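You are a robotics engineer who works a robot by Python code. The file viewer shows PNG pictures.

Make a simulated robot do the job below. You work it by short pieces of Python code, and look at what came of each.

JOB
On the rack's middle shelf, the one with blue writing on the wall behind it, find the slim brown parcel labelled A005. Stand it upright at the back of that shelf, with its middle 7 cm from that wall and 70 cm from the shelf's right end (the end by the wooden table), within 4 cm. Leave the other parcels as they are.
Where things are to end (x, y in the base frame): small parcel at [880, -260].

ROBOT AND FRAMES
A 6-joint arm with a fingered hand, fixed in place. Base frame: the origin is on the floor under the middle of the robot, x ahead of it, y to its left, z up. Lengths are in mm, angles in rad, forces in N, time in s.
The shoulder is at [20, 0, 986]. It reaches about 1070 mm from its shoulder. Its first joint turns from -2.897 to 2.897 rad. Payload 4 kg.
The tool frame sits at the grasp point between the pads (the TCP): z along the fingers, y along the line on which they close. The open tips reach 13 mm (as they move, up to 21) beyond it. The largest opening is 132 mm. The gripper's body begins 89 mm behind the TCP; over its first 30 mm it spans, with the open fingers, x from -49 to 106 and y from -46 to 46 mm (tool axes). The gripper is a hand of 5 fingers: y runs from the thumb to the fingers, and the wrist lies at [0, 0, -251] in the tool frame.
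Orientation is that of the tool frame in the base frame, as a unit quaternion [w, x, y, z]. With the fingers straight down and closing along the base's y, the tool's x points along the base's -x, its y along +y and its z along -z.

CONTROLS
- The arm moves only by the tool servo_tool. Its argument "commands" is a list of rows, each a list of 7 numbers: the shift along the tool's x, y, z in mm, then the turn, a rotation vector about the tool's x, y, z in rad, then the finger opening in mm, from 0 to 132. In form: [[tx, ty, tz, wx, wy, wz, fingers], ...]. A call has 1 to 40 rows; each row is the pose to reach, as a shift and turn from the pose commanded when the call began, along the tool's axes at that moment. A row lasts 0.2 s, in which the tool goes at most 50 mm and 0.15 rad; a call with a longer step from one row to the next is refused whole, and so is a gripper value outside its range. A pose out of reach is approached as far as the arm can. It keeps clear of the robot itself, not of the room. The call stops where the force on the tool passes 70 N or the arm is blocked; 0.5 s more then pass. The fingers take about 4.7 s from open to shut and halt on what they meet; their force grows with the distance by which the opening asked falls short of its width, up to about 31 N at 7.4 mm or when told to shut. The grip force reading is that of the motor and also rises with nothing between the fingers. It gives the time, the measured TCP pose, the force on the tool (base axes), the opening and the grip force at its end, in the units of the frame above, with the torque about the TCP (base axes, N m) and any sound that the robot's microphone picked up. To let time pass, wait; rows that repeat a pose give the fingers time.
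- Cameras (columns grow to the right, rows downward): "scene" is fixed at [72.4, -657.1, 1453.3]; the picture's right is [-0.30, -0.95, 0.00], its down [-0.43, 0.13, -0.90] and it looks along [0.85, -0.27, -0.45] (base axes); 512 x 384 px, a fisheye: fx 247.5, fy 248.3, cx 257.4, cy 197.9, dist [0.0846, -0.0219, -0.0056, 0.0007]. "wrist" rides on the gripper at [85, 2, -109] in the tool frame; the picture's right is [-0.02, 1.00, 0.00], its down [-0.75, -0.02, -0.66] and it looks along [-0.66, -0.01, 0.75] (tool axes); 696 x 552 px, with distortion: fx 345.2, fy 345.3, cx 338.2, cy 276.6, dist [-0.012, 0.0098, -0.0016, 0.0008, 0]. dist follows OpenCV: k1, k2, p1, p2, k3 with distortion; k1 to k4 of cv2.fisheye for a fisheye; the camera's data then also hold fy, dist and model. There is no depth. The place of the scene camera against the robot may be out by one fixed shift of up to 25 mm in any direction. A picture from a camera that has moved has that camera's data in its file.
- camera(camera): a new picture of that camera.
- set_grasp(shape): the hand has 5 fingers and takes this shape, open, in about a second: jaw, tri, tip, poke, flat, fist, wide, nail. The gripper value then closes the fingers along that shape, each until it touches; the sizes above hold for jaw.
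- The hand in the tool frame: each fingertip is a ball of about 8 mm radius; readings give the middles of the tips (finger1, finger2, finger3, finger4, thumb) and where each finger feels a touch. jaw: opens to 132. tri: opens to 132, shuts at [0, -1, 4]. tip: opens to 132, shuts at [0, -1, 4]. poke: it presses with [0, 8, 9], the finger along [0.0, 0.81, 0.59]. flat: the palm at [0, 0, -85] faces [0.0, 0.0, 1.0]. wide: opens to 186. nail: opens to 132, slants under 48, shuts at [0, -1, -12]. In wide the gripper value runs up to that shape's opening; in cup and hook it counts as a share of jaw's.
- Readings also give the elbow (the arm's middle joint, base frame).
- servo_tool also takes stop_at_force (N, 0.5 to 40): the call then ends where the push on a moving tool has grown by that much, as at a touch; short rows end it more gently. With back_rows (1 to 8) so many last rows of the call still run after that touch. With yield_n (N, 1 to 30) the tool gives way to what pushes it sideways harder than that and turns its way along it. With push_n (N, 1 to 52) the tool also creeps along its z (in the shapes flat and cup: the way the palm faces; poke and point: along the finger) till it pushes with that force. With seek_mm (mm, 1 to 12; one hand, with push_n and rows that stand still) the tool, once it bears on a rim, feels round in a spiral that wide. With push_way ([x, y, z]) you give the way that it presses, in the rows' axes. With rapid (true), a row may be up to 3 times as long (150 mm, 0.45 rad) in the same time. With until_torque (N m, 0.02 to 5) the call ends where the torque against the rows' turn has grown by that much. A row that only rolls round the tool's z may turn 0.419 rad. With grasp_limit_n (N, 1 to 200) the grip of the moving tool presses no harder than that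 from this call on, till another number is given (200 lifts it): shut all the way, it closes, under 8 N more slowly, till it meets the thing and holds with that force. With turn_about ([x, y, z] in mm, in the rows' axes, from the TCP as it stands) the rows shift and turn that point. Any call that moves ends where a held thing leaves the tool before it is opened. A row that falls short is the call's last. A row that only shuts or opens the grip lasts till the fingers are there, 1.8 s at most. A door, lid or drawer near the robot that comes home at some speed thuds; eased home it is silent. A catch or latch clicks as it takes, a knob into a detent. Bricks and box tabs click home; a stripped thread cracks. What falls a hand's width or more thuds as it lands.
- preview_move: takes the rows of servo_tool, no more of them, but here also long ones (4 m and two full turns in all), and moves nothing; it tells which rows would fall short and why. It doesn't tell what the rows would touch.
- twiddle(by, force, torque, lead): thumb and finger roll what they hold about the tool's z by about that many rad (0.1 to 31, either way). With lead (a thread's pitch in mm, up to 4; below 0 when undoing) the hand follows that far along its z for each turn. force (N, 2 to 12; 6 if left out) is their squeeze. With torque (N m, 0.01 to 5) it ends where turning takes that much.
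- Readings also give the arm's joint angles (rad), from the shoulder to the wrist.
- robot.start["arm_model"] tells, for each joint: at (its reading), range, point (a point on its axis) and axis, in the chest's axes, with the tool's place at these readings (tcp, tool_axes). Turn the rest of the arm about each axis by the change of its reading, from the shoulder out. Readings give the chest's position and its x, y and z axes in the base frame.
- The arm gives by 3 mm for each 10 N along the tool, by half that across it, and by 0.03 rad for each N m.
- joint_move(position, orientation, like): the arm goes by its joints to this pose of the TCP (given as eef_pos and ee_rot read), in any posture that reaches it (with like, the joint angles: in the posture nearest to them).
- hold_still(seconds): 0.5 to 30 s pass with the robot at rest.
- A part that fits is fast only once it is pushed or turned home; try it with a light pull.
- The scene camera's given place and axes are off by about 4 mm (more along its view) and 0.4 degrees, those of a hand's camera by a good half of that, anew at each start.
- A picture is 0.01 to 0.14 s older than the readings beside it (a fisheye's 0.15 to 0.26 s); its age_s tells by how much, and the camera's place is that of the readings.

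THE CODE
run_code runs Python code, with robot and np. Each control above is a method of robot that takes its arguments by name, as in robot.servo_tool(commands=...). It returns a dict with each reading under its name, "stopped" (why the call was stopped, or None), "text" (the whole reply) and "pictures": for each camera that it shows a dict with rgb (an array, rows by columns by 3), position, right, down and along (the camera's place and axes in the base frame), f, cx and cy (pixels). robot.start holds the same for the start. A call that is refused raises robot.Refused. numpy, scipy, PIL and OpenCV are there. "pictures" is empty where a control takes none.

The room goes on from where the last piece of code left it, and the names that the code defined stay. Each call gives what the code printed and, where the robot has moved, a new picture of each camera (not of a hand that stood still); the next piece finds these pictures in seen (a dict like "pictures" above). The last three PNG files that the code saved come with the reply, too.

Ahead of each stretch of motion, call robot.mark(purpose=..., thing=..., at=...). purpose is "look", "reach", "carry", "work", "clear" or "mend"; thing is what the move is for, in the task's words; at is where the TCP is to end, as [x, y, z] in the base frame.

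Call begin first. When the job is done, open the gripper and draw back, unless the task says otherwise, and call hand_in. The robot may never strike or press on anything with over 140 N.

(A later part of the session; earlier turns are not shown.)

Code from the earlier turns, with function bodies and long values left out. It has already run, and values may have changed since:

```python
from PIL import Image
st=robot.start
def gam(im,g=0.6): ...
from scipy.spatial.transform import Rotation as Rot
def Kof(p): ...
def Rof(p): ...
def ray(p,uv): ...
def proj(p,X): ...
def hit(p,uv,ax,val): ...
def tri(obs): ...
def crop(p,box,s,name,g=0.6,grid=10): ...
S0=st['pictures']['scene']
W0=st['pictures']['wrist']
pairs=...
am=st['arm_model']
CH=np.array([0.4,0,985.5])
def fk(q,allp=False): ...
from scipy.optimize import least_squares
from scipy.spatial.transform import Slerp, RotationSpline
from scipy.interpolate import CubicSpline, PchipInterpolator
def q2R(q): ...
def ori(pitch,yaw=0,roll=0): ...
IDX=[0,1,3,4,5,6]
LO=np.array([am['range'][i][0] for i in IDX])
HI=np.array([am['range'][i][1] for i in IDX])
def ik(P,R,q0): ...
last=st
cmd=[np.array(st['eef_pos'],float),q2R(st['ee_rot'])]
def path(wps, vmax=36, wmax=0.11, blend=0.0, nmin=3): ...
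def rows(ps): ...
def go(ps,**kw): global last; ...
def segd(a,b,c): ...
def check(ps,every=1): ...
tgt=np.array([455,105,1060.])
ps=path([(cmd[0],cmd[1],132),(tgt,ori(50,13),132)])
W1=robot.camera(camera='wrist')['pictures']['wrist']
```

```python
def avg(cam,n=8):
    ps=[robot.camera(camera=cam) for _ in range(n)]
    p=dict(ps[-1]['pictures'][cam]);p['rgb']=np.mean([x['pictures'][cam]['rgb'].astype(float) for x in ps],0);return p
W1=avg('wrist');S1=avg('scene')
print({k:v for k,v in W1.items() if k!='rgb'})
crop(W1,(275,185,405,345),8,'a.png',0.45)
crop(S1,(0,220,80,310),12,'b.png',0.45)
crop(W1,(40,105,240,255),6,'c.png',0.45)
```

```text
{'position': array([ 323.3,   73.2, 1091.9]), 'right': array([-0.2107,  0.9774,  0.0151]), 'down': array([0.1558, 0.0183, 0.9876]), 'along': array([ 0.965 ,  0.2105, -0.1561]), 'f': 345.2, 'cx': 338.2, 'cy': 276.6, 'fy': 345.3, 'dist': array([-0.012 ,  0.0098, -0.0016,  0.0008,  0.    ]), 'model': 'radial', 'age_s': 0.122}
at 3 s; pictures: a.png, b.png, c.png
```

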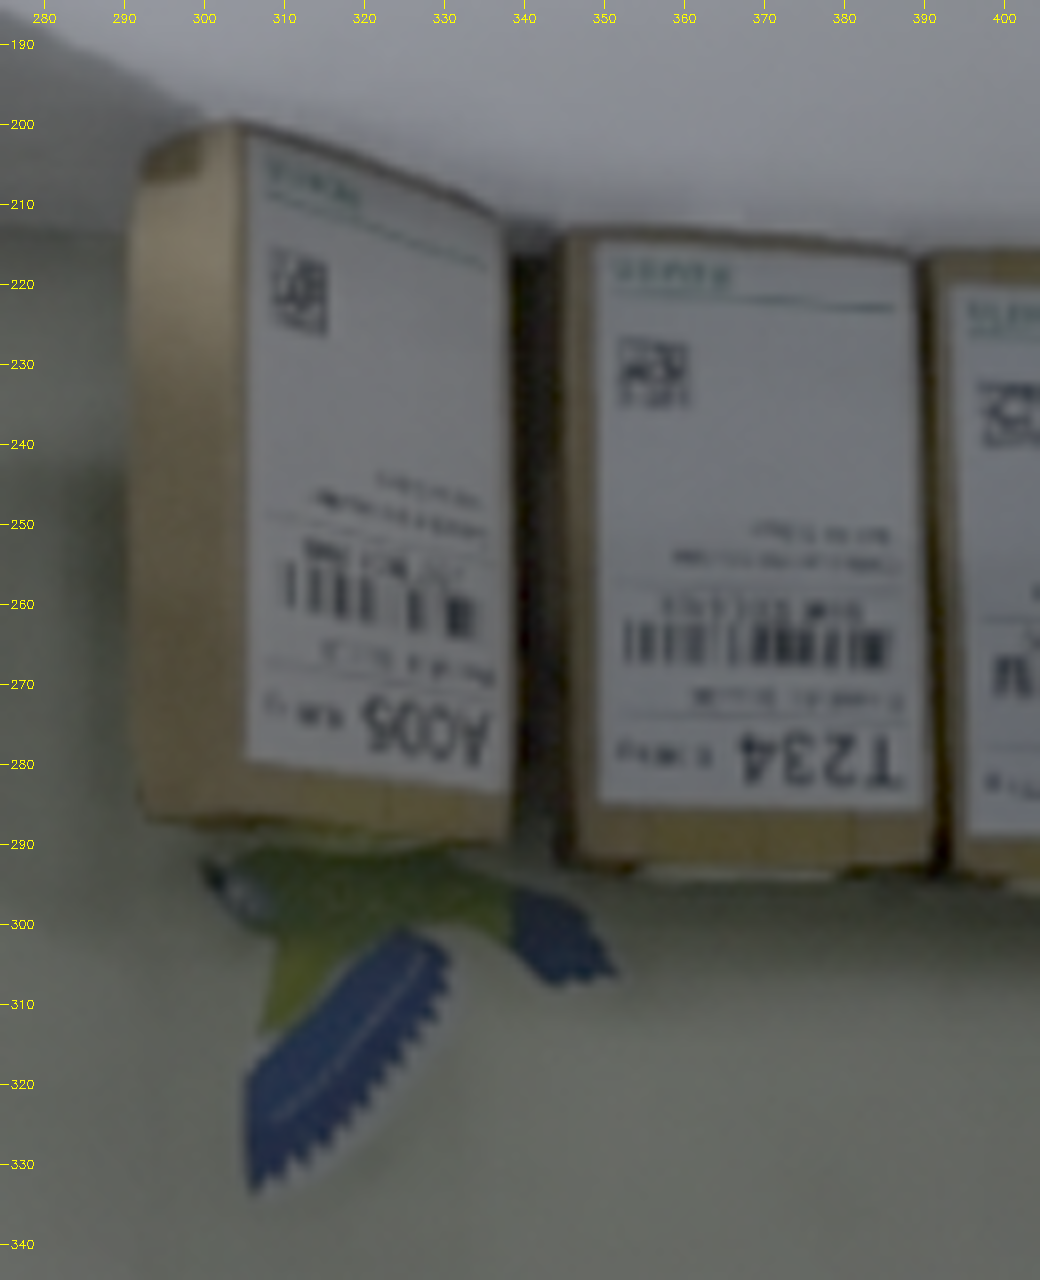

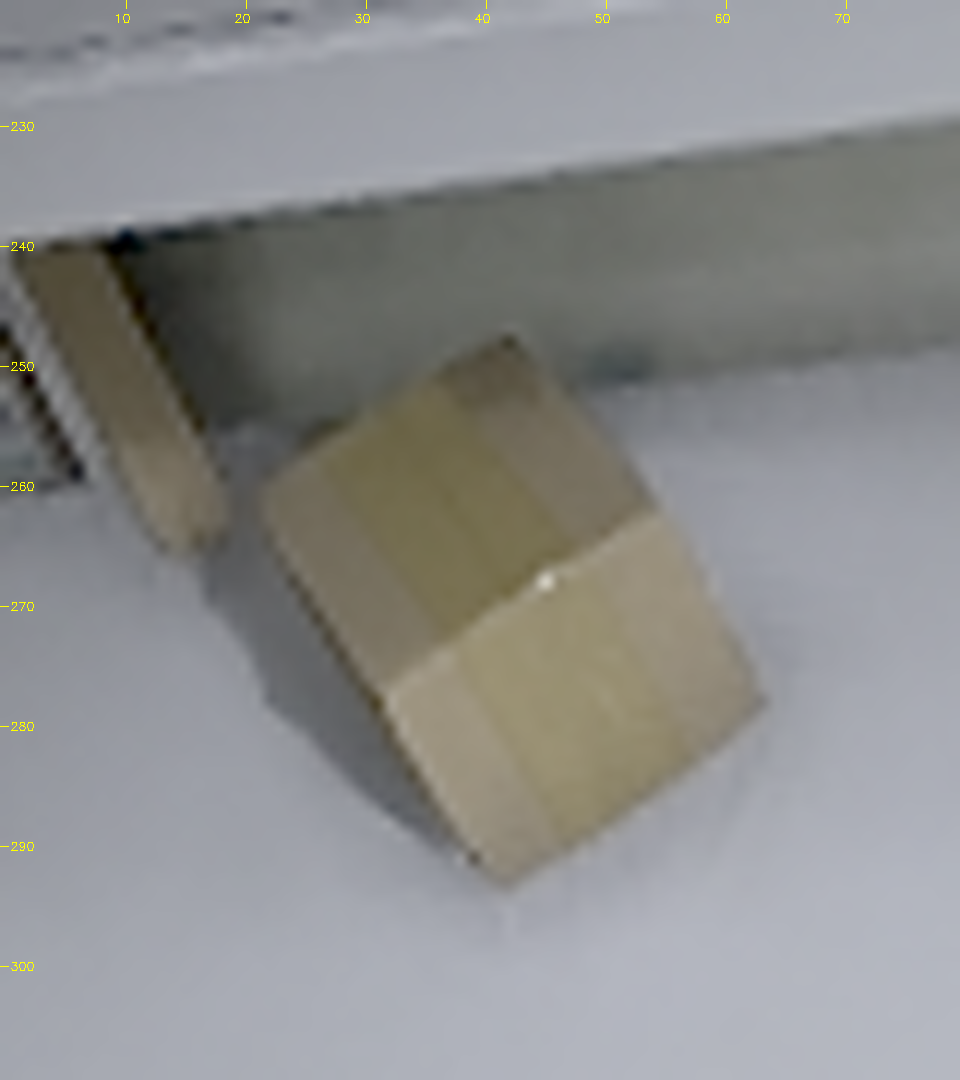

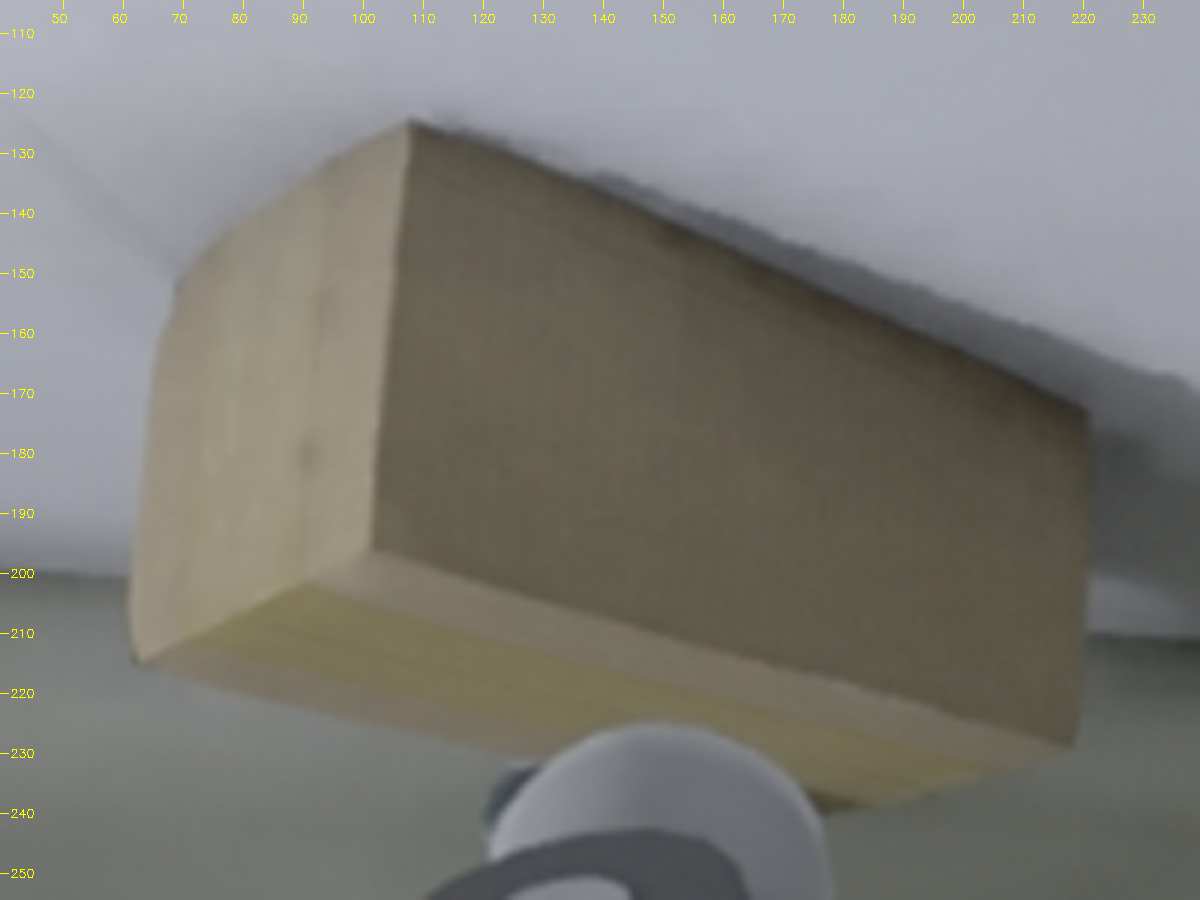

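```python
w1={'botR':(69,152),'botL':(108,124.3),'topR':(62,215),'topL':(101.5,196)}
for k,b in w1.items():
    X,e=tri([(W0,pairs[k][1]),(W1,b)]);print(k,X.round(1),e, proj(S0,X)-pairs[k][0])
print('T234 label top left',tri([(W0,(690,435.5)),(W1,(390,285.5))]))
print('K013 QR',tri([(W0,(665,381.5)),(W1,(401.5,236))]))
for z in (875,880,885):
    print('z',z)
    for k,uv in {'A front':(304,199.3),'A right':(291.5,204.5),'A left':(338,211.5),'T right':(344.5,213.3),'T left':(390,215.5),'wall':(283,213.5),'wall2':(50,199.7),'box far left':(221,173)}.items():
        print('  ',k,hit(W1,uv,2,z).round(1))
    print('  scene',hit(S1,(13,265.7),2,z).round(),hit(S1,(18.7,263.7),2,z).round(),hit(S1,(7,260.5),2,z).round())
crop(W1,(200,0,500,120),4,'a.png',0.6,20)
crop(W1,(180,370,500,460),4,'b.png',0.5,20)
```

```text
botR [ 765.3 -156.9  877.5] [array([-0.5, -0.8]), array([0.9, 1.2])] [[2.0456592  0.68741433]]
botL [692.7 -87.1 878.4] [array([-0.3, -0.6]), array([0.7, 1. ])] [[1.84733305 0.27937366]]
topR [ 763.6 -156.5  955.7] [array([-0.3, -0.5]), array([0.5, 0.7])] [[2.10269563 0.0948266 ]]
topL [692.1 -86.9 956. ] [array([-0.3, -0.4]), array([0.4, 0.5])] [[1.63657936 0.34401231]]
T234 label top left (array([ 919.07559171,  301.30525642, 1011.8299743 ]), [array([-1.3, -1. ]), array([0.5, 0.8])])
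K013 QR (array([915.60642283, 326.98402227, 918.31716911]), [array([-1.4, -1.1]), array([0.6, 1.1])])
z 875
   A front [868.1 135.9 875. ]
   A right [895.4 117.5 875. ]
   A left [916.4 204.1 875. ]
   T right [923.9 218.1 875. ]
   T left [921.5 306.9 875. ]
   wall [944.2 105.7 875. ]
   wall2 [ 941.5 -269.4  875. ]
   box far left [792.4  12.8 875. ]
  scene [881. 163. 875.] [892. 134. 875.] [924. 225. 875.]
z 880
   A front [855.6 134.5 880. ]
   A right [882.3 116.5 880. ]
   A left [902.7 201.  880. ]
   T right [910.1 214.7 880. ]
   T left [907.7 301.5 880. ]
   wall [929.9 104.9 880. ]
   wall2 [ 927.3 -261.5  880. ]
   box far left [781.6  14.2 880. ]
  scene [874. 156. 880.] [885. 128. 880.] [917. 218. 880.]
z 885
   A front [843. 133. 885.]
   A right [869.1 115.4 885. ]
   A left [889.1 198.  885. ]
   T right [896.3 211.4 885. ]
   T left [893.9 296.1 885. ]
   wall [915.5 104.2 885. ]
   wall2 [ 913.  -253.6  885. ]
   box far left [770.8  15.5 885. ]
  scene [867. 148. 885.] [877. 121. 885.] [909. 210. 885.]
at 3 s; pictures: a.png, b.png
```

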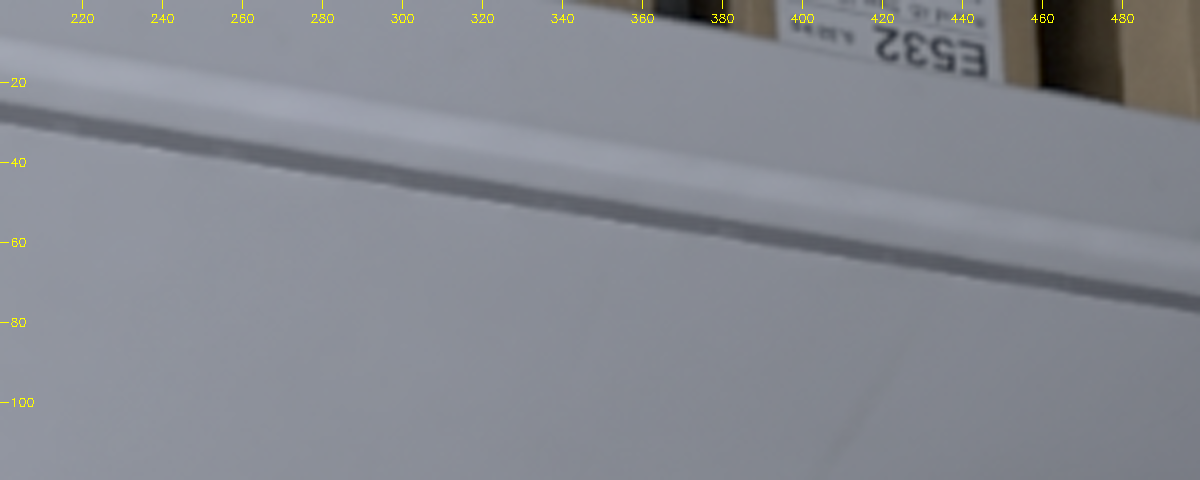

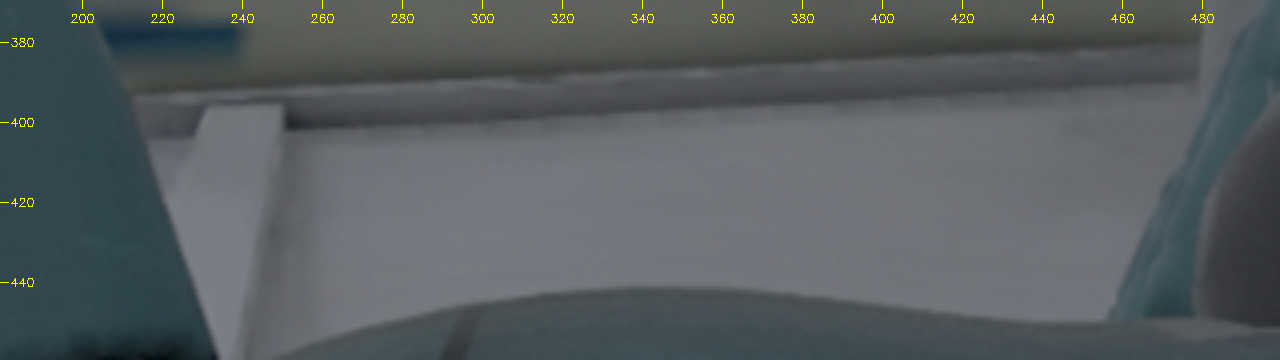

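```python
def edge_rows(p,cols,r0f,half,mode):
    g=np.asarray(p['rgb'],float).mean(2);out=[]
    for c in cols:
        r0=int(round(r0f(c)));v=g[r0-half:r0+half+1,c-1:c+2].mean(1)
        if mode=='dark': s=-v
        elif mode=='down': s=-np.gradient(v)
        else: s=np.gradient(v)
        i=int(np.argmax(s[1:-1]))+1;den=s[i-1]-2*s[i]+s[i+1]
        out.append((c,r0-half+i+(0.5*(s[i-1]-s[i+1])/den if den else 0)))
    return out
L={}
L['gap']=[(0,u) for u in edge_rows(W0,range(30,520,60),lambda c:194-c*0.016,5,'dark')]+[(1,u) for u in edge_rows(W1,range(120,690,60),lambda c:51.5+(c-340)*0.165,8,'dark')]
L['wall']=[(0,u) for u in edge_rows(W0,[30,70,230,270,310,350,400],lambda c:373.5,4,'down')]+[(1,u) for u in edge_rows(W1,[10,30,50,230,250,270],lambda c:199.7+(c-50)*0.059,4,'down')]
PT=[[(0,pairs[k][1]),(1,w1[k])] for k in w1]+[[(0,(690,435.5)),(1,(390,285.5))],[(0,(665,381.5)),(1,(401.5,236))]]
def adj(p,v):
    q=dict(p);R=Rof(p);U,_,Vt=np.linalg.svd(R);R=U@Vt
    q['position']=np.array(p['position'])+R@v[3:6];R=R@Rot.from_rotvec(v[:3]).as_matrix()
    q['right'],q['down'],q['along']=R.T;return q
def res(v):
    C=[adj(W0,v),adj(W1,v)];r=list(v[:3]/0.004)+list(v[3:6]/2.5)
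    for o in PT:
        X,_=tri([(C[i],u) for i,u in o])
        for i,u in o: r+=list((proj(C[i],X)[0]-u)/0.6)
    for k,(x,z) in {'gap':(v[6],v[8]),'wall':(v[7],v[8])}.items():
        for i,u in L[k]:
            d=ray(C[i],u);n=np.cross([0,1,0],np.array([x,0,z])-C[i]['position']);r.append(345*d@n/np.linalg.norm(n)/0.8)
    for o in PT[:2]:
        r.append((tri([(C[i],u) for i,u in o])[0][2]-v[8])/1.5)
    return np.array(r)
s=least_squares(res,[0,0,0,0,0,0,550,947,877],x_scale=[.004]*3+[2]*6);cal=s.x;print(cal.round(4),np.abs(s.fun).max(), np.sqrt(np.diag(np.linalg.inv(s.jac.T@s.jac))).round(4))
A0,A1=adj(W0,cal),adj(W1,cal);ZS=cal[8]
cs={k:hit(A1,uv,2,ZS) for k,uv in {'A front':(304,199.3),'A right':(291,204.5),'A left':(338,211.5),'T right':(344.5,213.3),'box far left':(221,173),'box front':(108,124.3),'box right':(69,152)}.items()}
for k in cs: print(k,cs[k].round(1))
print('top',hit(A1,(304.5,286),0,cs['A front'][0]),hit(A1,(338.5,289.7),0,cs['A left'][0]))
print('box top',tri([(A0,pairs['topL'][1]),(A1,w1['topL'])]))
print('front edge',hit(A1,(340,38),2,ZS),hit(A0,(338,178),2,ZS))
print('beam4',hit(A0,(60,473),0,538),'back beam',hit(A1,(340,386),0,940),'cross',hit(A1,(232,395.5),0,935),hit(A1,(250,395.5),0,935),'deck',hit(A1,(340,399),0,935))
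b=hit(A1,(348,302),0,cal[7]);print('bird tail',b,proj(A0,b))
def fore(q):
    p,r,pts=fk(q,True);a=q[1]+q[3];d=np.array([np.sin(a)*np.cos(-q[0]),np.sin(a)*np.sin(-q[0]),np.cos(a)])
    return pts[4]-273*d,pts
c=np.array([538,1195.])
for y in (100,0,-100,-200,-300,-400):
  for z in (1000,1050):
    o=[]
    for x in range(480,760,30):
        f=lambda v:fk([v[0],v[1],0,v[2],0,0,0],True)[2][4]-[x,y,z]
        ss=least_squares(f,[0,.8,1.4],bounds=([-2,-1,.24],[2,2,2.56]))
        e,pts=fore([ss.x[0],ss.x[1],0,ss.x[2],0,0,0])
        o.append('%3.0f/%3.0f'%(segd(e,pts[4],c),segd(pts[3],pts[4],c)) if ss.cost<1 else '   -   ')
    print(y,z,' '.join(o))
```

```text
[-1.300000e-03 -4.000000e-03 -3.300000e-03 -2.312000e-01  2.508000e-01
  2.107300e+00  5.554042e+02  9.400386e+02  8.780167e+02] 1.0105903077298068 [3.2000e-03 2.2000e-03 1.2000e-03 2.4161e+00 1.8300e+00 8.1860e-01
 1.4517e+00 3.1306e+00 1.2950e+00]
A front [865.2 132.8 878. ]
A right [892.7 113.7 878. ]
A left [912.9 200.  878. ]
T right [920.3 213.8 878. ]
box far left [790.5  11.1 878. ]
box front [695.8 -90.1 878. ]
box right [ 766.3 -159.7  878. ]
top [ 865.22464279  134.23551611 1021.44784381] [ 912.85975913  199.28736013 1020.81636095]
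box top (array([693.20892319, -88.8650491 , 956.40163328]), [array([0.3, 0.4]), array([-0.4, -0.6])])
front edge [544.61143023 123.60445079 878.01671343] [ 541.75448818 -244.52037537  878.01671343]
beam4 [ 538.         -374.45412249 1195.55300177] back beam [ 940.          205.76526476 1188.14437612] cross [ 935.           23.72019175 1194.97928789] [ 935.           52.37270026 1196.27315063] deck [ 935.          204.40780464 1209.19515355]
bird tail [ 940.0386448   222.65276601 1039.98571147] [[644.84700976 460.60969913]]
100 1000 101/125  87/112  75/100  65/ 91  57/ 85  53/ 83  55/ 87  66/100  90/126    -   
100 1050 104/119  85/102  69/ 87  55/ 74  44/ 65  37/ 61  36/ 63  44/ 73  66/ 99    -   
0 1000  96/121  83/108  71/ 97  61/ 87  53/ 81  49/ 79  50/ 82  59/ 93  80/116 139/174
0 1050 101/117  83/100  66/ 85  52/ 72  41/ 63  34/ 58  32/ 59  38/ 67  57/ 89 126/158
-100 1000 101/125  87/112  75/100  65/ 91  57/ 85  53/ 83  55/ 87  66/100  90/126    -   
-100 1050 104/119  85/102  69/ 87  55/ 74  44/ 65  37/ 61  36/ 63  44/ 73  66/ 99    -   
-200 1000 113/136  99/122  86/110  76/102  69/ 97  68/ 97  73/104  89/123 136/169    -   
-200 1050 111/125  92/108  76/ 93  63/ 81  53/ 74  48/ 72  51/ 77  65/ 94 114/143    -   
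-300 1000 130/150 115/136 103/126  95/119  91/118  95/123 110/140 172/198    -       -   
-300 1050 120/133 102/116  87/103  76/ 94  69/ 90  70/ 94  83/109    -       -       -   
-400 1000 150/167 137/156 128/149 125/147 131/155 160/182    -       -       -       -   
-400 1050 132/142 116/129 104/119  98/115 101/120 131/149    -       -       -       -
at 3 s; pictures: none, as the robot has not moved
```

```python
BX=np.array([[694,-89],[766,-160],[864,-58],[790.5,12]]);BZ=957
bc=BX.mean(0);bu=(BX[3]-BX[0])/np.linalg.norm(BX[3]-BX[0]);bv=np.array([bu[1],-bu[0]])
def dbox(X):
    X=np.atleast_2d(X);d=np.stack([np.abs((X[:,:2]-bc)@bu)-71,np.abs((X[:,:2]-bc)@bv)-52,X[:,2]-BZ],1)
    return (np.linalg.norm(np.maximum(d,0),axis=1)+np.minimum(d.max(1),0)).min()
def dtop(X):
    X=np.atleast_2d(X);d=np.stack([538-X[:,0],1194-X[:,2]],1)
    return (np.linalg.norm(np.maximum(d,0),axis=1)+np.minimum(d.max(1),0)).min()
def grid(a,b,n=5): return np.array(np.meshgrid(*[np.linspace(a[i],b[i],n) for i in range(3)])).reshape(3,-1).T
HAND=np.vstack([grid([-51,-50,-138],[51,50,-10]),grid([-44,-44,-10],[44,44,13],3)]);CAM=grid([50,-25,-150],[118,25,-92],3)
def seg(a,b): return np.linspace(a,b,12)
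def check(ps,every=1,held=None,q=None):
    q=np.array(last['joint angles']) if q is None else np.array(q)
    for i,(P,R,g) in enumerate(ps):
        q,e=ik(P,R,q);f0,pts=fore(q)
        if not(i%every==0 or i==len(ps)-1): continue
        H=P+HAND@R.T;C=P+CAM@R.T;wl=np.vstack([seg(pts[4],pts[5]),seg(pts[5],P-138*R[:,2])])
        s='%2d %s q%s e%.0f j5%s | top: fore %.0f wr %.0f hand %.0f cam %.0f | box: wr %.0f hand %.0f cam %.0f'%(i,P.round().astype(int),q[IDX].round(2),e,pts[4].round().astype(int),dtop(seg(f0,pts[4])),dtop(wl),dtop(H),dtop(C),dbox(wl),dbox(H),dbox(C))
        if held is not None:
            B=P+held@R.T;s+=' | held: box %.0f top %.0f xmax %.0f zmin %.0f hx %.0f'%(dbox(B),dtop(B),B[:,0].max(),B[:,2].min(),H[:,0].max())
        print(s)
    return q
u=np.array([np.cos(np.radians(54.6)),np.sin(np.radians(54.6)),0]);near=np.array([879,123.3,0])
for dep in (22,30):
  for pit in (8,12,16):
    check([(near+dep*u+[0,0,980],ori(pit,54.6,180),55)],q=[.15,1.2,0,.6,-1,-.2,1.5])
print('place')
for yaw in (20,25,30,35):
    uu=np.array([np.cos(np.radians(yaw)),np.sin(np.radians(yaw)),0])
    check([(np.array([880,-260,980])-12*uu,ori(12,yaw,180),55)],q=[.5,1.2,0,.6,-1,-.2,1.5])
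```

```text
0 [892 141 980] q[ 0.19  1.17  0.89 -1.13 -0.07  1.12] e0 j5[ 702 -130 1032] | top: fore 63 wr 162 hand 144 cam 76 | box: wr 46 hand 20 cam 96
 0 [892 141 980] q[ 0.18  1.15  0.89 -1.09  0.    1.15] e0 j5[ 702 -126 1050] | top: fore 55 wr 144 hand 135 cam 67 | box: wr 57 hand 19 cam 107
 0 [892 141 980] q[ 0.18  1.13  0.88 -1.06  0.08  1.18] e0 j5[ 702 -121 1067] | top: fore 46 wr 127 hand 127 cam 59 | box: wr 67 hand 21 cam 117
 0 [896 148 980] q[ 0.18  1.18  0.87 -1.12 -0.07  1.14] e0 j5[ 707 -124 1032] | top: fore 66 wr 162 hand 144 cam 76 | box: wr 47 hand 28 cam 98
 0 [896 148 980] q[ 0.17  1.16  0.86 -1.08  0.    1.17] e0 j5[ 706 -120 1049] | top: fore 56 wr 145 hand 135 cam 67 | box: wr 58 hand 26 cam 109
 0 [896 148 980] q[ 0.17  1.14  0.85 -1.05  0.08  1.2 ] e0 j5[ 707 -115 1066] | top: fore 49 wr 128 hand 127 cam 59 | box: wr 70 hand 28 cam 120
place
 0 [ 869 -264  980] q[ 0.61  1.05  1.11 -0.94 -0.14  1.1 ] e0 j5[ 565 -380 1060] | top: fore 88 wr 134 hand 135 cam 67 | box: wr 160 hand 82 cam 142
 0 [ 869 -265  980] q[ 0.63  1.12  0.96 -1.03 -0.04  1.14] e0 j5[ 573 -405 1053] | top: fore 97 wr 141 hand 135 cam 67 | box: wr 170 hand 87 cam 148
 0 [ 870 -266  980] q[ 0.65  1.21  0.74 -1.13  0.05  1.22] e0 j5[ 584 -429 1046] | top: fore 113 wr 148 hand 135 cam 67 | box: wr 181 hand 93 cam 155
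 0 [ 870 -267  980] q[ 0.67  1.4   0.27 -1.25  0.18  1.47] e4 j5[ 595 -451 1035] | top: fore 151 wr 159 hand 135 cam 67 | box: wr 191 hand 96 cam 161
at 3 s; pictures: none, as the robot has not moved
```

```python
for yaw in (58,60,61,62):
  for pit in (12,15):
    print(yaw,pit,end=' ');check([(near+27*u+[0,0,981],ori(pit,yaw,180),55)],q=[.15,1.2,0,.6,-1,-.2,1.5])
P2=np.array([745,-115,1038.]);R2=ori(0,43,180)
Pm=np.array([545,-40,1022.]);Rm=ori(14,27,105)
ps=path([(cmd[0],cmd[1],132),(Pm,Rm,85),(P2,R2,58)],wmax=0.135,blend=4)
print(len(ps));q2=check(ps,2)
f0,pts=fore(q2);print(proj(S1,[f0,pts[3],pts[4],pts[5],P2]).round())
print(robot.preview_move(commands=rows(ps))['text'])
```

```text
58 12  0 [895 145 981] q[ 0.19  1.22  0.71 -1.15  0.07  1.24] e0 j5[ 719 -133 1045] | top: fore 74 wr 149 hand 134 cam 66 | box: wr 59 hand 23 cam 109
58 15  0 [895 145 981] q[ 0.18  1.21  0.7  -1.13  0.13  1.26] e0 j5[ 719 -129 1058] | top: fore 68 wr 136 hand 128 cam 60 | box: wr 67 hand 24 cam 117
60 12  0 [895 145 981] q[ 0.19  1.28  0.57 -1.2   0.11  1.31] e0 j5[ 728 -139 1042] | top: fore 94 wr 152 hand 134 cam 66 | box: wr 59 hand 21 cam 108
60 15  0 [895 145 981] q[ 0.19  1.27  0.55 -1.19  0.17  1.33] e0 j5[ 729 -136 1054] | top: fore 88 wr 140 hand 128 cam 60 | box: wr 68 hand 23 cam 116
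61 12  0 [895 145 981] q[ 0.2   1.32  0.46 -1.23  0.14  1.37] e0 j5[ 733 -142 1039] | top: fore 110 wr 155 hand 134 cam 66 | box: wr 60 hand 21 cam 108
61 15  0 [895 145 981] q[ 0.19  1.32  0.42 -1.22  0.21  1.41] e0 j5[ 734 -139 1051] | top: fore 107 wr 143 hand 128 cam 60 | box: wr 68 hand 22 cam 116
62 12  0 [895 145 981] q[ 0.2   1.4   0.27 -1.26  0.18  1.47] e1 j5[ 737 -145 1036] | top: fore 138 wr 158 hand 134 cam 66 | box: wr 60 hand 21 cam 108
62 15  0 [895 145 981] q[ 0.19  1.38  0.28 -1.25  0.23  1.48] e2 j5[ 736 -141 1048] | top: fore 127 wr 146 hand 128 cam 60 | box: wr 68 hand 22 cam 116
26
 0 [ 457  102 1059] q[-0.2  -0.13  2.37 -0.03  0.19 -1.54] e0 j5[ 236   45 1303] | top: fore 302 wr 170 hand 92 cam 197 | box: wr 418 hand 269 cam 382
 2 [ 468   84 1054] q[-0.01 -0.1   2.39 -0.25  0.13 -1.47] e0 j5[ 247    1 1292] | top: fore 291 wr 162 hand 90 cam 196 | box: wr 395 hand 245 cam 366
 4 [ 481   63 1049] q[ 0.2  -0.04  2.41 -0.48  0.05 -1.39] e0 j5[ 257  -49 1273] | top: fore 281 wr 156 hand 79 cam 185 | box: wr 369 hand 218 cam 348
 6 [ 494   42 1043] q[ 0.37  0.05  2.43 -0.68 -0.02 -1.31] e0 j5[ 265  -95 1247] | top: fore 273 wr 154 hand 72 cam 174 | box: wr 347 hand 195 cam 332
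 8 [ 507   21 1038] q[ 0.5   0.15  2.45 -0.85 -0.1  -1.24] e0 j5[ 269 -135 1215] | top: fore 269 wr 156 hand 74 cam 164 | box: wr 327 hand 175 cam 316
10 [ 521    0 1033] q[ 0.59  0.26  2.47 -0.99 -0.18 -1.17] e0 j5[ 272 -168 1181] | top: fore 266 wr 161 hand 84 cam 154 | box: wr 309 hand 159 cam 300
12 [ 539  -20 1029] q[ 0.64  0.36  2.44 -1.1  -0.22 -1.04] e0 j5[ 283 -196 1151] | top: fore 259 wr 161 hand 95 cam 139 | box: wr 289 hand 141 cam 281
14 [ 563  -38 1027] q[ 0.66  0.45  2.38 -1.18 -0.23 -0.85] e0 j5[ 302 -221 1129] | top: fore 244 wr 155 hand 93 cam 120 | box: wr 266 hand 115 cam 256
16 [ 592  -55 1027] q[ 0.67  0.54  2.26 -1.23 -0.21 -0.59] e0 j5[ 331 -246 1112] | top: fore 221 wr 147 hand 80 cam 82 | box: wr 239 hand 86 cam 227
18 [ 627  -71 1029] q[ 0.66  0.62  2.11 -1.28 -0.17 -0.29] e0 j5[ 370 -273 1098] | top: fore 190 wr 140 hand 70 cam 47 | box: wr 209 hand 56 cam 197
20 [ 666  -86 1032] q[ 0.65  0.72  1.91 -1.33 -0.13  0.04] e0 j5[ 416 -302 1084] | top: fore 156 wr 137 hand 75 cam 27 | box: wr 181 hand 36 cam 171
22 [ 706 -100 1035] q[ 0.64  0.82  1.71 -1.39 -0.13  0.38] e0 j5[ 462 -328 1066] | top: fore 129 wr 142 hand 87 cam 28 | box: wr 162 hand 26 cam 154
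24 [ 738 -113 1037] q[ 0.63  0.91  1.53 -1.43 -0.14  0.67] e0 j5[ 499 -347 1049] | top: fore 114 wr 149 hand 102 cam 36 | box: wr 148 hand 28 cam 150
25 [ 745 -115 1038] q[ 0.62  0.93  1.49 -1.44 -0.15  0.73] e0 j5[ 507 -350 1046] | top: fore 112 wr 151 hand 105 cam 38 | box: wr 145 hand 30 cam 150
[[-35. 267.]
 [-39. 289.]
 [ 76. 293.]
 [ 61. 282.]
 [ 35. 247.]]
every row is in reach
fingertips at the last pose, as now bent (base frame): [[798.0, -166.0, 1073.0], [798.0, -166.0, 1050.0], [798.0, -166.0, 1026.0], [798.0, -166.0, 1003.0], [694.0, -58.0, 1038.0]]
at 3 s; pictures: scene, wrist
```

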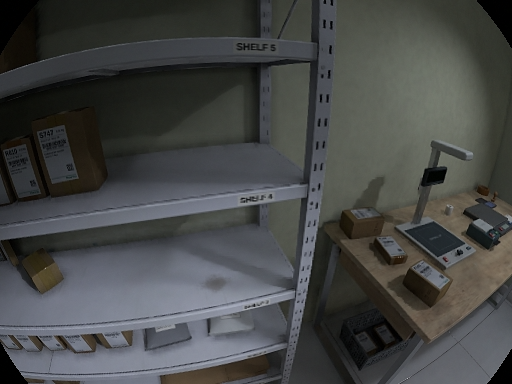

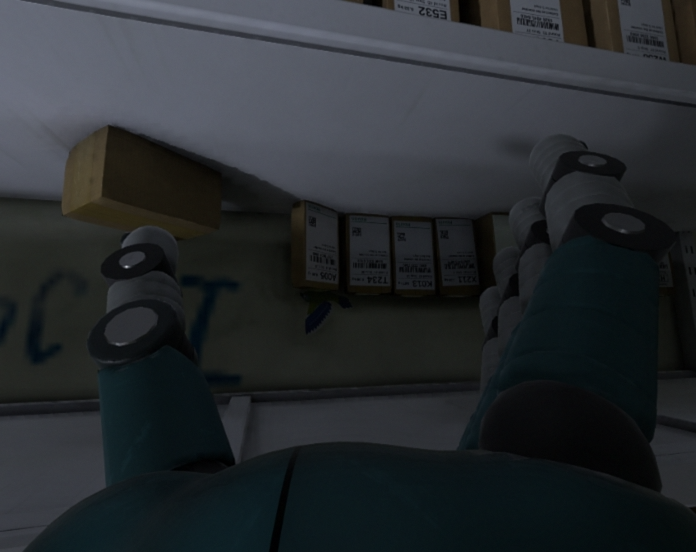

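```python
def epath(keys,vmax=38,wmax=0.135,ramp=3,nmin=3):
    # keys: [x,y,z,pitch,yaw,roll,open]; smooth curve through them, retimed to the row limits
    K=np.array(keys,float);d=[0]
    for a,b in zip(K[:-1],K[1:]):
        d.append(d[-1]+max(np.linalg.norm(b[:3]-a[:3])/vmax,Rot.from_matrix(ori(*b[3:6])@ori(*a[3:6]).T).magnitude()/wmax,1e-3))
    f=PchipInterpolator(d,K);t=np.linspace(0,d[-1],400);V=f(t);Rs=[ori(*v[3:6]) for v in V]
    c=np.concatenate([[0],np.cumsum([max(np.linalg.norm(V[i+1,:3]-V[i,:3])/vmax,Rot.from_matrix(Rs[i+1]@Rs[i].T).magnitude()/wmax,1e-6) for i in range(399)])])
    n=max(nmin,int(np.ceil(c[-1]+ramp-1)))
    v=np.minimum(1,np.minimum(np.arange(1,n+1),np.arange(n,0,-1))/ramp);s=np.cumsum(v)/v.sum()*c[-1]
    return [(w[:3],ori(*w[3:6]),float(w[6])) for w in f(np.interp(s,c,t))]
k1=[455,105,1060,50,13,0,132];k2=[765,-140,1038,0,39,180,58]
ps=epath([k1,[585,-35,1022,10,20,95,58],k2])
print(len(ps));q2=check(ps,2)
f0,pts=fore(q2);print(proj(S1,[f0,pts[3],pts[4],pts[5],k2[:3]]).round())
```

```text
27
 0 [ 457  102 1058] q[-0.23 -0.13  2.39  0.    0.17 -1.53] e0 j5[ 232   49 1300] | top: fore 306 wr 173 hand 94 cam 199 | box: wr 419 hand 270 cam 383
 2 [ 469   84 1051] q[-0.13 -0.12  2.46 -0.07 -0.03 -1.41] e0 j5[ 229   28 1279] | top: fore 309 wr 176 hand 97 cam 206 | box: wr 402 hand 247 cam 369
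 4 [ 484   63 1043] q[ 0.01 -0.06  2.54 -0.22 -0.27 -1.31] e0 j5[ 234   -3 1252] | top: fore 304 wr 179 hand 90 cam 201 | box: wr 379 hand 220 cam 349
 6 [ 502   42 1035] q[ 0.18  0.03  2.57 -0.42 -0.44 -1.27] e6 j5[ 248  -41 1225] | top: fore 290 wr 180 hand 86 cam 192 | box: wr 354 hand 193 cam 328
 8 [ 522   21 1030] q[ 0.33  0.16  2.57 -0.68 -0.56 -1.29] e12 j5[ 266  -85 1193] | top: fore 272 wr 179 hand 87 cam 180 | box: wr 327 hand 166 cam 304
10 [ 544    0 1025] q[ 0.46  0.32  2.57 -0.96 -0.63 -1.34] e8 j5[ 280 -130 1150] | top: fore 262 wr 177 hand 93 cam 166 | box: wr 299 hand 138 cam 278
12 [ 567  -20 1023] q[ 0.55  0.47  2.55 -1.2  -0.64 -1.35] e0 j5[ 291 -164 1107] | top: fore 256 wr 173 hand 103 cam 149 | box: wr 271 hand 111 cam 252
14 [ 592  -40 1022] q[ 0.58  0.55  2.45 -1.28 -0.59 -1.14] e0 j5[ 312 -193 1086] | top: fore 237 wr 167 hand 106 cam 131 | box: wr 244 hand 86 cam 226
16 [ 619  -60 1023] q[ 0.61  0.62  2.33 -1.32 -0.53 -0.86] e0 j5[ 339 -221 1072] | top: fore 216 wr 162 hand 95 cam 97 | box: wr 217 hand 60 cam 199
18 [ 648  -79 1024] q[ 0.62  0.68  2.19 -1.35 -0.46 -0.55] e0 j5[ 371 -251 1061] | top: fore 193 wr 160 hand 90 cam 70 | box: wr 191 hand 34 cam 173
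20 [ 680  -97 1026] q[ 0.63  0.75  2.01 -1.36 -0.38 -0.2 ] e0 j5[ 407 -282 1053] | top: fore 169 wr 161 hand 92 cam 53 | box: wr 170 hand 12 cam 152
22 [ 713 -115 1030] q[ 0.63  0.82  1.81 -1.37 -0.31  0.17] e0 j5[ 447 -313 1048] | top: fore 143 wr 161 hand 96 cam 43 | box: wr 157 hand 11 cam 142
24 [ 747 -132 1035] q[ 0.63  0.9   1.58 -1.38 -0.23  0.56] e0 j5[ 490 -344 1048] | top: fore 119 wr 153 hand 102 cam 39 | box: wr 151 hand 21 cam 147
26 [ 765 -140 1038] q[ 0.63  0.94  1.44 -1.39 -0.19  0.78] e0 j5[ 513 -359 1049] | top: fore 109 wr 147 hand 105 cam 38 | box: wr 147 hand 30 cam 151
[[-33. 269.]
 [-36. 291.]
 [ 79. 290.]
 [ 66. 279.]
 [ 43. 243.]]
at 3 s; pictures: none, as the robot has not moved
```

```python
def retime(Ps,Rs,Gs,vmax=40,wmax=0.14,ramp=3):
    c=np.concatenate([[0],np.cumsum([max(np.linalg.norm(Ps[i+1]-Ps[i])/vmax,Rot.from_matrix(Rs[i+1]@Rs[i].T).magnitude()/wmax,1e-6) for i in range(len(Ps)-1)])])
    n=int(np.ceil(c[-1]+ramp-1));v=np.minimum(1,np.minimum(np.arange(1,n+1),np.arange(n,0,-1))/ramp);s=np.cumsum(v)/v.sum()*c[-1]
    ii=np.round(np.interp(s,c,np.arange(len(Ps)))).astype(int)
    return [(Ps[i],Rs[i],float(Gs[i])) for i in ii]
q1,_=ik(cmd[0],cmd[1],last['joint angles'])
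T=np.linspace(0,1,800)
def jp(b):
    F=[fk(q1+(q2-q1)*t+4*t*(1-t)*np.array(b)) for t in T]
    return retime([f[0] for f in F],[f[1] for f in F],np.interp(T,[0,.6,1],[132,58,58]))
for b in ([0]*7,[0,.03,0,.2,0,-.1,0]):
    ps=jp(b);print(len(ps));check(ps,2)
```

```text
24
 0 [ 463  108 1060] q[-0.23 -0.12  2.35 -0.01  0.2  -1.52] e0 j5[ 241   52 1304] | top: fore 297 wr 164 hand 87 cam 192 | box: wr 417 hand 270 cam 380
 2 [ 501  120 1061] q[-0.16 -0.03  2.28 -0.12  0.17 -1.34] e0 j5[ 281   43 1301] | top: fore 257 wr 127 hand 59 cam 162 | box: wr 389 hand 246 cam 358
 4 [ 547  126 1061] q[-0.08  0.07  2.19 -0.25  0.13 -1.12] e0 j5[ 328   25 1293] | top: fore 210 wr 85 hand 17 cam 120 | box: wr 354 hand 215 cam 331
 6 [ 591  125 1060] q[-0.    0.17  2.11 -0.38  0.1  -0.9 ] e0 j5[ 371    0 1280] | top: fore 167 wr 54 hand -11 cam 80 | box: wr 318 hand 183 cam 305
 8 [ 632  115 1059] q[ 0.08  0.27  2.02 -0.51  0.06 -0.69] e0 j5[ 410  -31 1264] | top: fore 128 wr 33 hand 1 cam 44 | box: wr 280 hand 151 cam 278
10 [ 670   98 1058] q[ 0.16  0.36  1.94 -0.64  0.02 -0.48] e0 j5[ 445  -68 1243] | top: fore 93 wr 20 hand 17 cam 31 | box: wr 242 hand 119 cam 248
12 [ 703   73 1056] q[ 0.24  0.46  1.86 -0.76 -0.01 -0.27] e0 j5[ 473 -109 1219] | top: fore 65 wr 18 hand 17 cam 15 | box: wr 205 hand 89 cam 218
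14 [ 730   42 1054] q[ 0.32  0.56  1.77 -0.89 -0.05 -0.06] e0 j5[ 496 -155 1191] | top: fore 42 wr 25 hand 21 cam 3 | box: wr 171 hand 62 cam 188
16 [ 751    4 1051] q[ 0.39  0.65  1.69 -1.01 -0.08  0.14] e0 j5[ 512 -204 1160] | top: fore 43 wr 42 hand 32 cam -2 | box: wr 143 hand 39 cam 163
18 [ 764  -40 1047] q[ 0.47  0.75  1.61 -1.14 -0.12  0.35] e0 j5[ 520 -255 1126] | top: fore 59 wr 70 hand 50 cam 2 | box: wr 129 hand 26 cam 146
20 [ 769  -88 1043] q[ 0.55  0.85  1.52 -1.26 -0.15  0.57] e0 j5[ 520 -307 1089] | top: fore 81 wr 107 hand 74 cam 15 | box: wr 130 hand 26 cam 141
22 [ 766 -131 1039] q[ 0.62  0.93  1.45 -1.37 -0.18  0.74] e0 j5[ 514 -350 1056] | top: fore 103 wr 140 hand 100 cam 33 | box: wr 143 hand 29 cam 148
23 [ 765 -140 1038] q[ 0.63  0.94  1.44 -1.39 -0.19  0.78] e0 j5[ 513 -359 1049] | top: fore 109 wr 147 hand 105 cam 38 | box: wr 147 hand 30 cam 151
24
 0 [ 459  107 1054] q[-0.23 -0.11  2.37 -0.01  0.19 -1.52] e0 j5[ 240   52 1301] | top: fore 298 wr 168 hand 92 cam 197 | box: wr 416 hand 269 cam 381
 2 [ 481  116 1031] q[-0.17 -0.02  2.35 -0.12  0.14 -1.34] e0 j5[ 273   42 1283] | top: fore 265 wr 150 hand 91 cam 193 | box: wr 387 hand 245 cam 363
 4 [ 508  123 1009] q[-0.09  0.08  2.32 -0.24  0.08 -1.14] e0 j5[ 310   26 1262] | top: fore 228 wr 135 hand 72 cam 174 | box: wr 352 hand 222 cam 344
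 6 [537 125 994] q[-0.01  0.18  2.28 -0.36  0.02 -0.94] e0 j5[ 344    4 1240] | top: fore 194 wr 123 hand 58 cam 150 | box: wr 318 hand 201 cam 324
 8 [568 122 984] q[ 0.06  0.27  2.23 -0.48 -0.02 -0.75] e0 j5[ 376  -21 1219] | top: fore 162 wr 111 hand 71 cam 125 | box: wr 282 hand 182 cam 301
10 [602 112 979] q[ 0.13  0.36  2.17 -0.59 -0.06 -0.55] e0 j5[ 406  -51 1197] | top: fore 132 wr 100 hand 87 cam 105 | box: wr 245 hand 157 cam 274
12 [638  94 979] q[ 0.2   0.45  2.09 -0.71 -0.1  -0.36] e0 j5[ 434  -86 1174] | top: fore 106 wr 91 hand 84 cam 84 | box: wr 205 hand 113 cam 236
14 [673  69 982] q[ 0.28  0.54  2.   -0.83 -0.13 -0.16] e0 j5[ 458 -126 1151] | top: fore 90 wr 86 hand 84 cam 62 | box: wr 164 hand 66 cam 191
16 [707  33 990] q[ 0.36  0.63  1.9  -0.95 -0.15  0.05] e0 j5[ 480 -172 1126] | top: fore 85 wr 89 hand 85 cam 49 | box: wr 125 hand 26 cam 151
18 [ 737  -12 1001] q[ 0.44  0.73  1.78 -1.08 -0.17  0.27] e0 j5[ 498 -224 1101] | top: fore 85 wr 101 hand 90 cam 40 | box: wr 100 hand 3 cam 124
20 [ 758  -70 1018] q[ 0.53  0.83  1.63 -1.23 -0.18  0.51] e0 j5[ 510 -286 1075] | top: fore 92 wr 122 hand 96 cam 36 | box: wr 110 hand 4 cam 118
22 [ 765 -128 1034] q[ 0.61  0.92  1.47 -1.36 -0.19  0.73] e0 j5[ 513 -346 1053] | top: fore 105 wr 143 hand 104 cam 37 | box: wr 140 hand 25 cam 144
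23 [ 765 -140 1038] q[ 0.63  0.94  1.44 -1.39 -0.19  0.78] e0 j5[ 513 -359 1049] | top: fore 109 wr 147 hand 105 cam 38 | box: wr 147 hand 30 cam 151
at 3 s; pictures: none, as the robot has not moved
```

```python
ps=epath([k1,[562,-58,1026,13,24,105,58],[680,-112,1032,2,34,152,58],k2])
print(len(ps));q2=check(ps,2)
```

```text
26
 0 [ 455  101 1059] q[-0.23 -0.14  2.39 -0.    0.17 -1.53] e0 j5[ 231   48 1301] | top: fore 307 wr 174 hand 95 cam 200 | box: wr 420 hand 270 cam 384
 2 [ 458   79 1052] q[-0.11 -0.14  2.47 -0.09  0.01 -1.41] e0 j5[ 223   22 1283] | top: fore 315 wr 182 hand 102 cam 211 | box: wr 408 hand 252 cam 377
 4 [ 467   54 1044] q[ 0.07 -0.1   2.54 -0.26 -0.17 -1.31] e0 j5[ 221  -15 1261] | top: fore 317 wr 188 hand 97 cam 208 | box: wr 390 hand 230 cam 364
 6 [ 480   29 1038] q[ 0.26 -0.02  2.57 -0.47 -0.29 -1.26] e5 j5[ 230  -56 1239] | top: fore 308 wr 189 hand 92 cam 199 | box: wr 369 hand 208 cam 346
 8 [ 497    6 1033] q[ 0.43  0.09  2.57 -0.7  -0.36 -1.23] e10 j5[ 243 -102 1212] | top: fore 295 wr 186 hand 91 cam 185 | box: wr 346 hand 185 cam 325
10 [ 517  -17 1029] q[ 0.56  0.23  2.57 -0.92 -0.42 -1.21] e6 j5[ 253 -145 1175] | top: fore 286 wr 181 hand 95 cam 167 | box: wr 322 hand 162 cam 302
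12 [ 539  -38 1027] q[ 0.64  0.37  2.54 -1.11 -0.43 -1.15] e0 j5[ 264 -182 1138] | top: fore 280 wr 175 hand 102 cam 148 | box: wr 297 hand 140 cam 277
14 [ 562  -58 1026] q[ 0.69  0.48  2.46 -1.23 -0.39 -0.99] e0 j5[ 284 -216 1110] | top: fore 264 wr 169 hand 100 cam 129 | box: wr 273 hand 117 cam 253
16 [ 592  -77 1027] q[ 0.7   0.58  2.33 -1.32 -0.35 -0.74] e0 j5[ 314 -248 1086] | top: fore 239 wr 161 hand 88 cam 93 | box: wr 245 hand 89 cam 225
18 [ 631  -94 1029] q[ 0.69  0.68  2.15 -1.37 -0.3  -0.43] e0 j5[ 359 -280 1066] | top: fore 205 wr 155 hand 84 cam 58 | box: wr 211 hand 55 cam 192
20 [ 674 -110 1032] q[ 0.67  0.77  1.94 -1.4  -0.26 -0.06] e0 j5[ 408 -310 1054] | top: fore 170 wr 156 hand 88 cam 42 | box: wr 183 hand 23 cam 165
22 [ 718 -125 1034] q[ 0.65  0.85  1.71 -1.4  -0.23  0.34] e0 j5[ 459 -336 1050] | top: fore 137 wr 157 hand 95 cam 37 | box: wr 165 hand 20 cam 152
24 [ 757 -138 1037] q[ 0.63  0.93  1.49 -1.39 -0.2   0.7 ] e0 j5[ 503 -355 1049] | top: fore 113 wr 149 hand 103 cam 38 | box: wr 150 hand 27 cam 151
25 [ 765 -140 1038] q[ 0.63  0.94  1.44 -1.39 -0.19  0.78] e0 j5[ 513 -359 1049] | top: fore 109 wr 147 hand 105 cam 38 | box: wr 147 hand 30 cam 151
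at 3 s; pictures: none, as the robot has not moved
```

```python
ps=epath([k1,[515,30,1032,32,17,50,95],[578,-50,1024,14,25,105,58],[680,-115,1034,2,34,152,58],k2])
print(len(ps));q2=check(ps,2)
print(robot.preview_move(commands=rows(ps))['text'])
```

```text
26
 0 [ 458  101 1058] q[-0.23 -0.13  2.38 -0.    0.18 -1.53] e0 j5[ 234   49 1301] | top: fore 304 wr 171 hand 93 cam 198 | box: wr 418 hand 269 cam 382
 2 [ 473   82 1049] q[-0.11 -0.1   2.43 -0.09  0.02 -1.4 ] e0 j5[ 240   25 1283] | top: fore 298 wr 168 hand 93 cam 199 | box: wr 396 hand 241 cam 364
 4 [ 491   60 1040] q[ 0.04 -0.04  2.48 -0.23 -0.15 -1.28] e0 j5[ 249   -9 1260] | top: fore 289 wr 165 hand 84 cam 190 | box: wr 369 hand 211 cam 343
 6 [ 509   37 1033] q[ 0.19  0.03  2.51 -0.41 -0.3  -1.2 ] e0 j5[ 259  -47 1236] | top: fore 279 wr 162 hand 78 cam 177 | box: wr 344 hand 183 cam 322
 8 [ 526   15 1030] q[ 0.34  0.13  2.52 -0.62 -0.39 -1.15] e0 j5[ 269  -89 1210] | top: fore 269 wr 161 hand 78 cam 163 | box: wr 320 hand 160 cam 301
10 [ 542   -7 1027] q[ 0.48  0.25  2.51 -0.85 -0.44 -1.12] e0 j5[ 278 -134 1178] | top: fore 261 wr 161 hand 85 cam 150 | box: wr 299 hand 140 cam 281
12 [ 558  -29 1025] q[ 0.58  0.37  2.48 -1.04 -0.43 -1.05] e0 j5[ 288 -175 1145] | top: fore 255 wr 161 hand 97 cam 137 | box: wr 278 hand 122 cam 261
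14 [ 579  -51 1024] q[ 0.64  0.48  2.41 -1.19 -0.4  -0.91] e0 j5[ 305 -212 1115] | top: fore 245 wr 159 hand 96 cam 119 | box: wr 256 hand 101 cam 239
16 [ 605  -73 1026] q[ 0.67  0.59  2.29 -1.29 -0.34 -0.69] e0 j5[ 331 -247 1089] | top: fore 225 wr 155 hand 86 cam 85 | box: wr 231 hand 77 cam 213
18 [ 638  -94 1030] q[ 0.68  0.68  2.12 -1.36 -0.3  -0.4 ] e0 j5[ 366 -282 1069] | top: fore 199 wr 153 hand 82 cam 55 | box: wr 206 hand 49 cam 187
20 [ 675 -113 1034] q[ 0.68  0.77  1.93 -1.4  -0.26 -0.05] e0 j5[ 409 -313 1056] | top: fore 169 wr 154 hand 86 cam 40 | box: wr 185 hand 24 cam 166
22 [ 717 -128 1036] q[ 0.66  0.85  1.71 -1.4  -0.22  0.34] e0 j5[ 457 -338 1051] | top: fore 138 wr 155 hand 94 cam 36 | box: wr 168 hand 23 cam 155
24 [ 757 -138 1038] q[ 0.64  0.93  1.49 -1.39 -0.19  0.7 ] e0 j5[ 503 -356 1049] | top: fore 113 wr 149 hand 103 cam 37 | box: wr 151 hand 28 cam 151
25 [ 765 -140 1038] q[ 0.63  0.94  1.44 -1.39 -0.19  0.78] e0 j5[ 513 -359 1049] | top: fore 109 wr 147 hand 105 cam 38 | box: wr 147 hand 30 cam 151
every row is in reach
fingertips at the last pose, as now bent (base frame): [[815.0, -195.0, 1072.0], [815.0, -195.0, 1049.0], [815.0, -195.0, 1025.0], [814.0, -195.0, 1002.0], [719.0, -80.0, 1038.0]]
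at 3 s; pictures: scene, wrist
```

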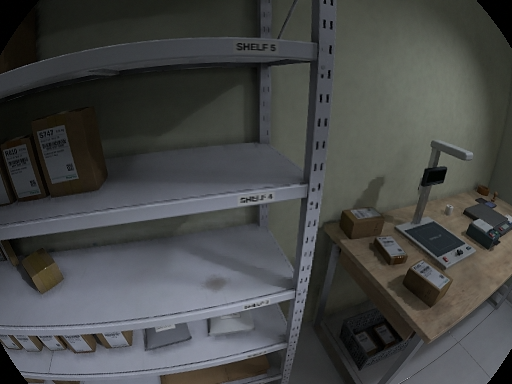

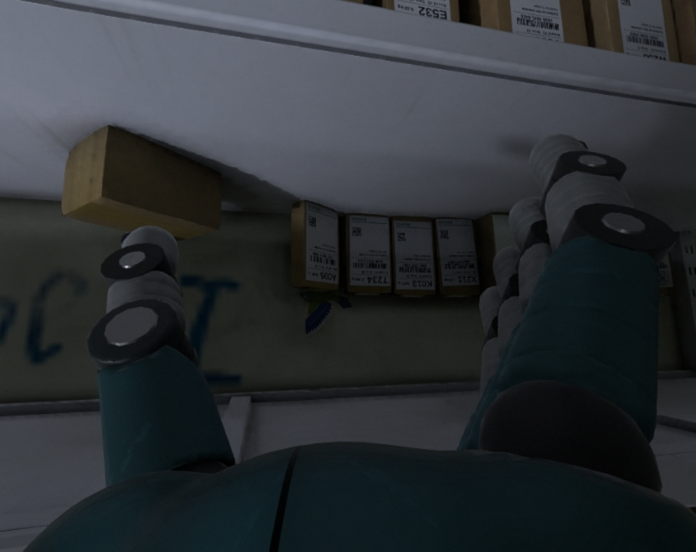

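```python
def rows(ps):
    P0,R0=cmd;out=[];prev=np.zeros(3)
    for P,R,g in ps:
        w=Rot.from_matrix(R0.T@R).as_rotvec();a=np.linalg.norm(w)
        if a>1e-6:
            w2=w*(a-2*np.pi)/a
            if np.linalg.norm(w2-prev)<np.linalg.norm(w-prev): w=w2
        prev=w;out.append([*map(float,R0.T@(np.array(P)-P0)),*map(float,w),float(g)])
    return out
robot.mark(purpose="reach",thing="slim brown parcel A005",at=k2[:3])
r=go(ps)
W2=avg('wrist');S2=avg('scene')
crop(S2,(0,180,160,340),7,'a.png',0.55)
Image.fromarray(gam(W2['rgb'],0.5)).resize((1392,1104),Image.LANCZOS).save('wr.png')
```

```text
clock: 8.7
eef_pos: [764.7, -140.7, 1037.6]
ee_rot: [-0.238, 0.666, 0.236, 0.666]
contact_force: [0.2, 0.0, 0.3]
moment: [0.01, 0.02, 0.0]
opening: 58.6
grasp_force: 0.0
shape: jaw
fingertips: [[34.4, 37.7, 5.8], [12.3, 37.8, 5.3], [-12.6, 36.5, 4.5], [-35.4, 37.1, 4.8], [0.8, -38.6, 2.6]]
joint angles: [0.63, 0.948, 0.0, 1.433, -1.393, -0.185, 0.778]
elbow: [338.9, -233.7, 1219.1]
joints allow a turn about the tool's z of: [2.094, -3.665]
chest position: [0.4, 0.0, 985.5]
chest axes: [[1.0, 0.0, 0.0], [0.0, 1.0, 0.0], [0.0, 0.0, 1.0]]
at 9 s; pictures: scene, wrist, a.png, wr.png
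```

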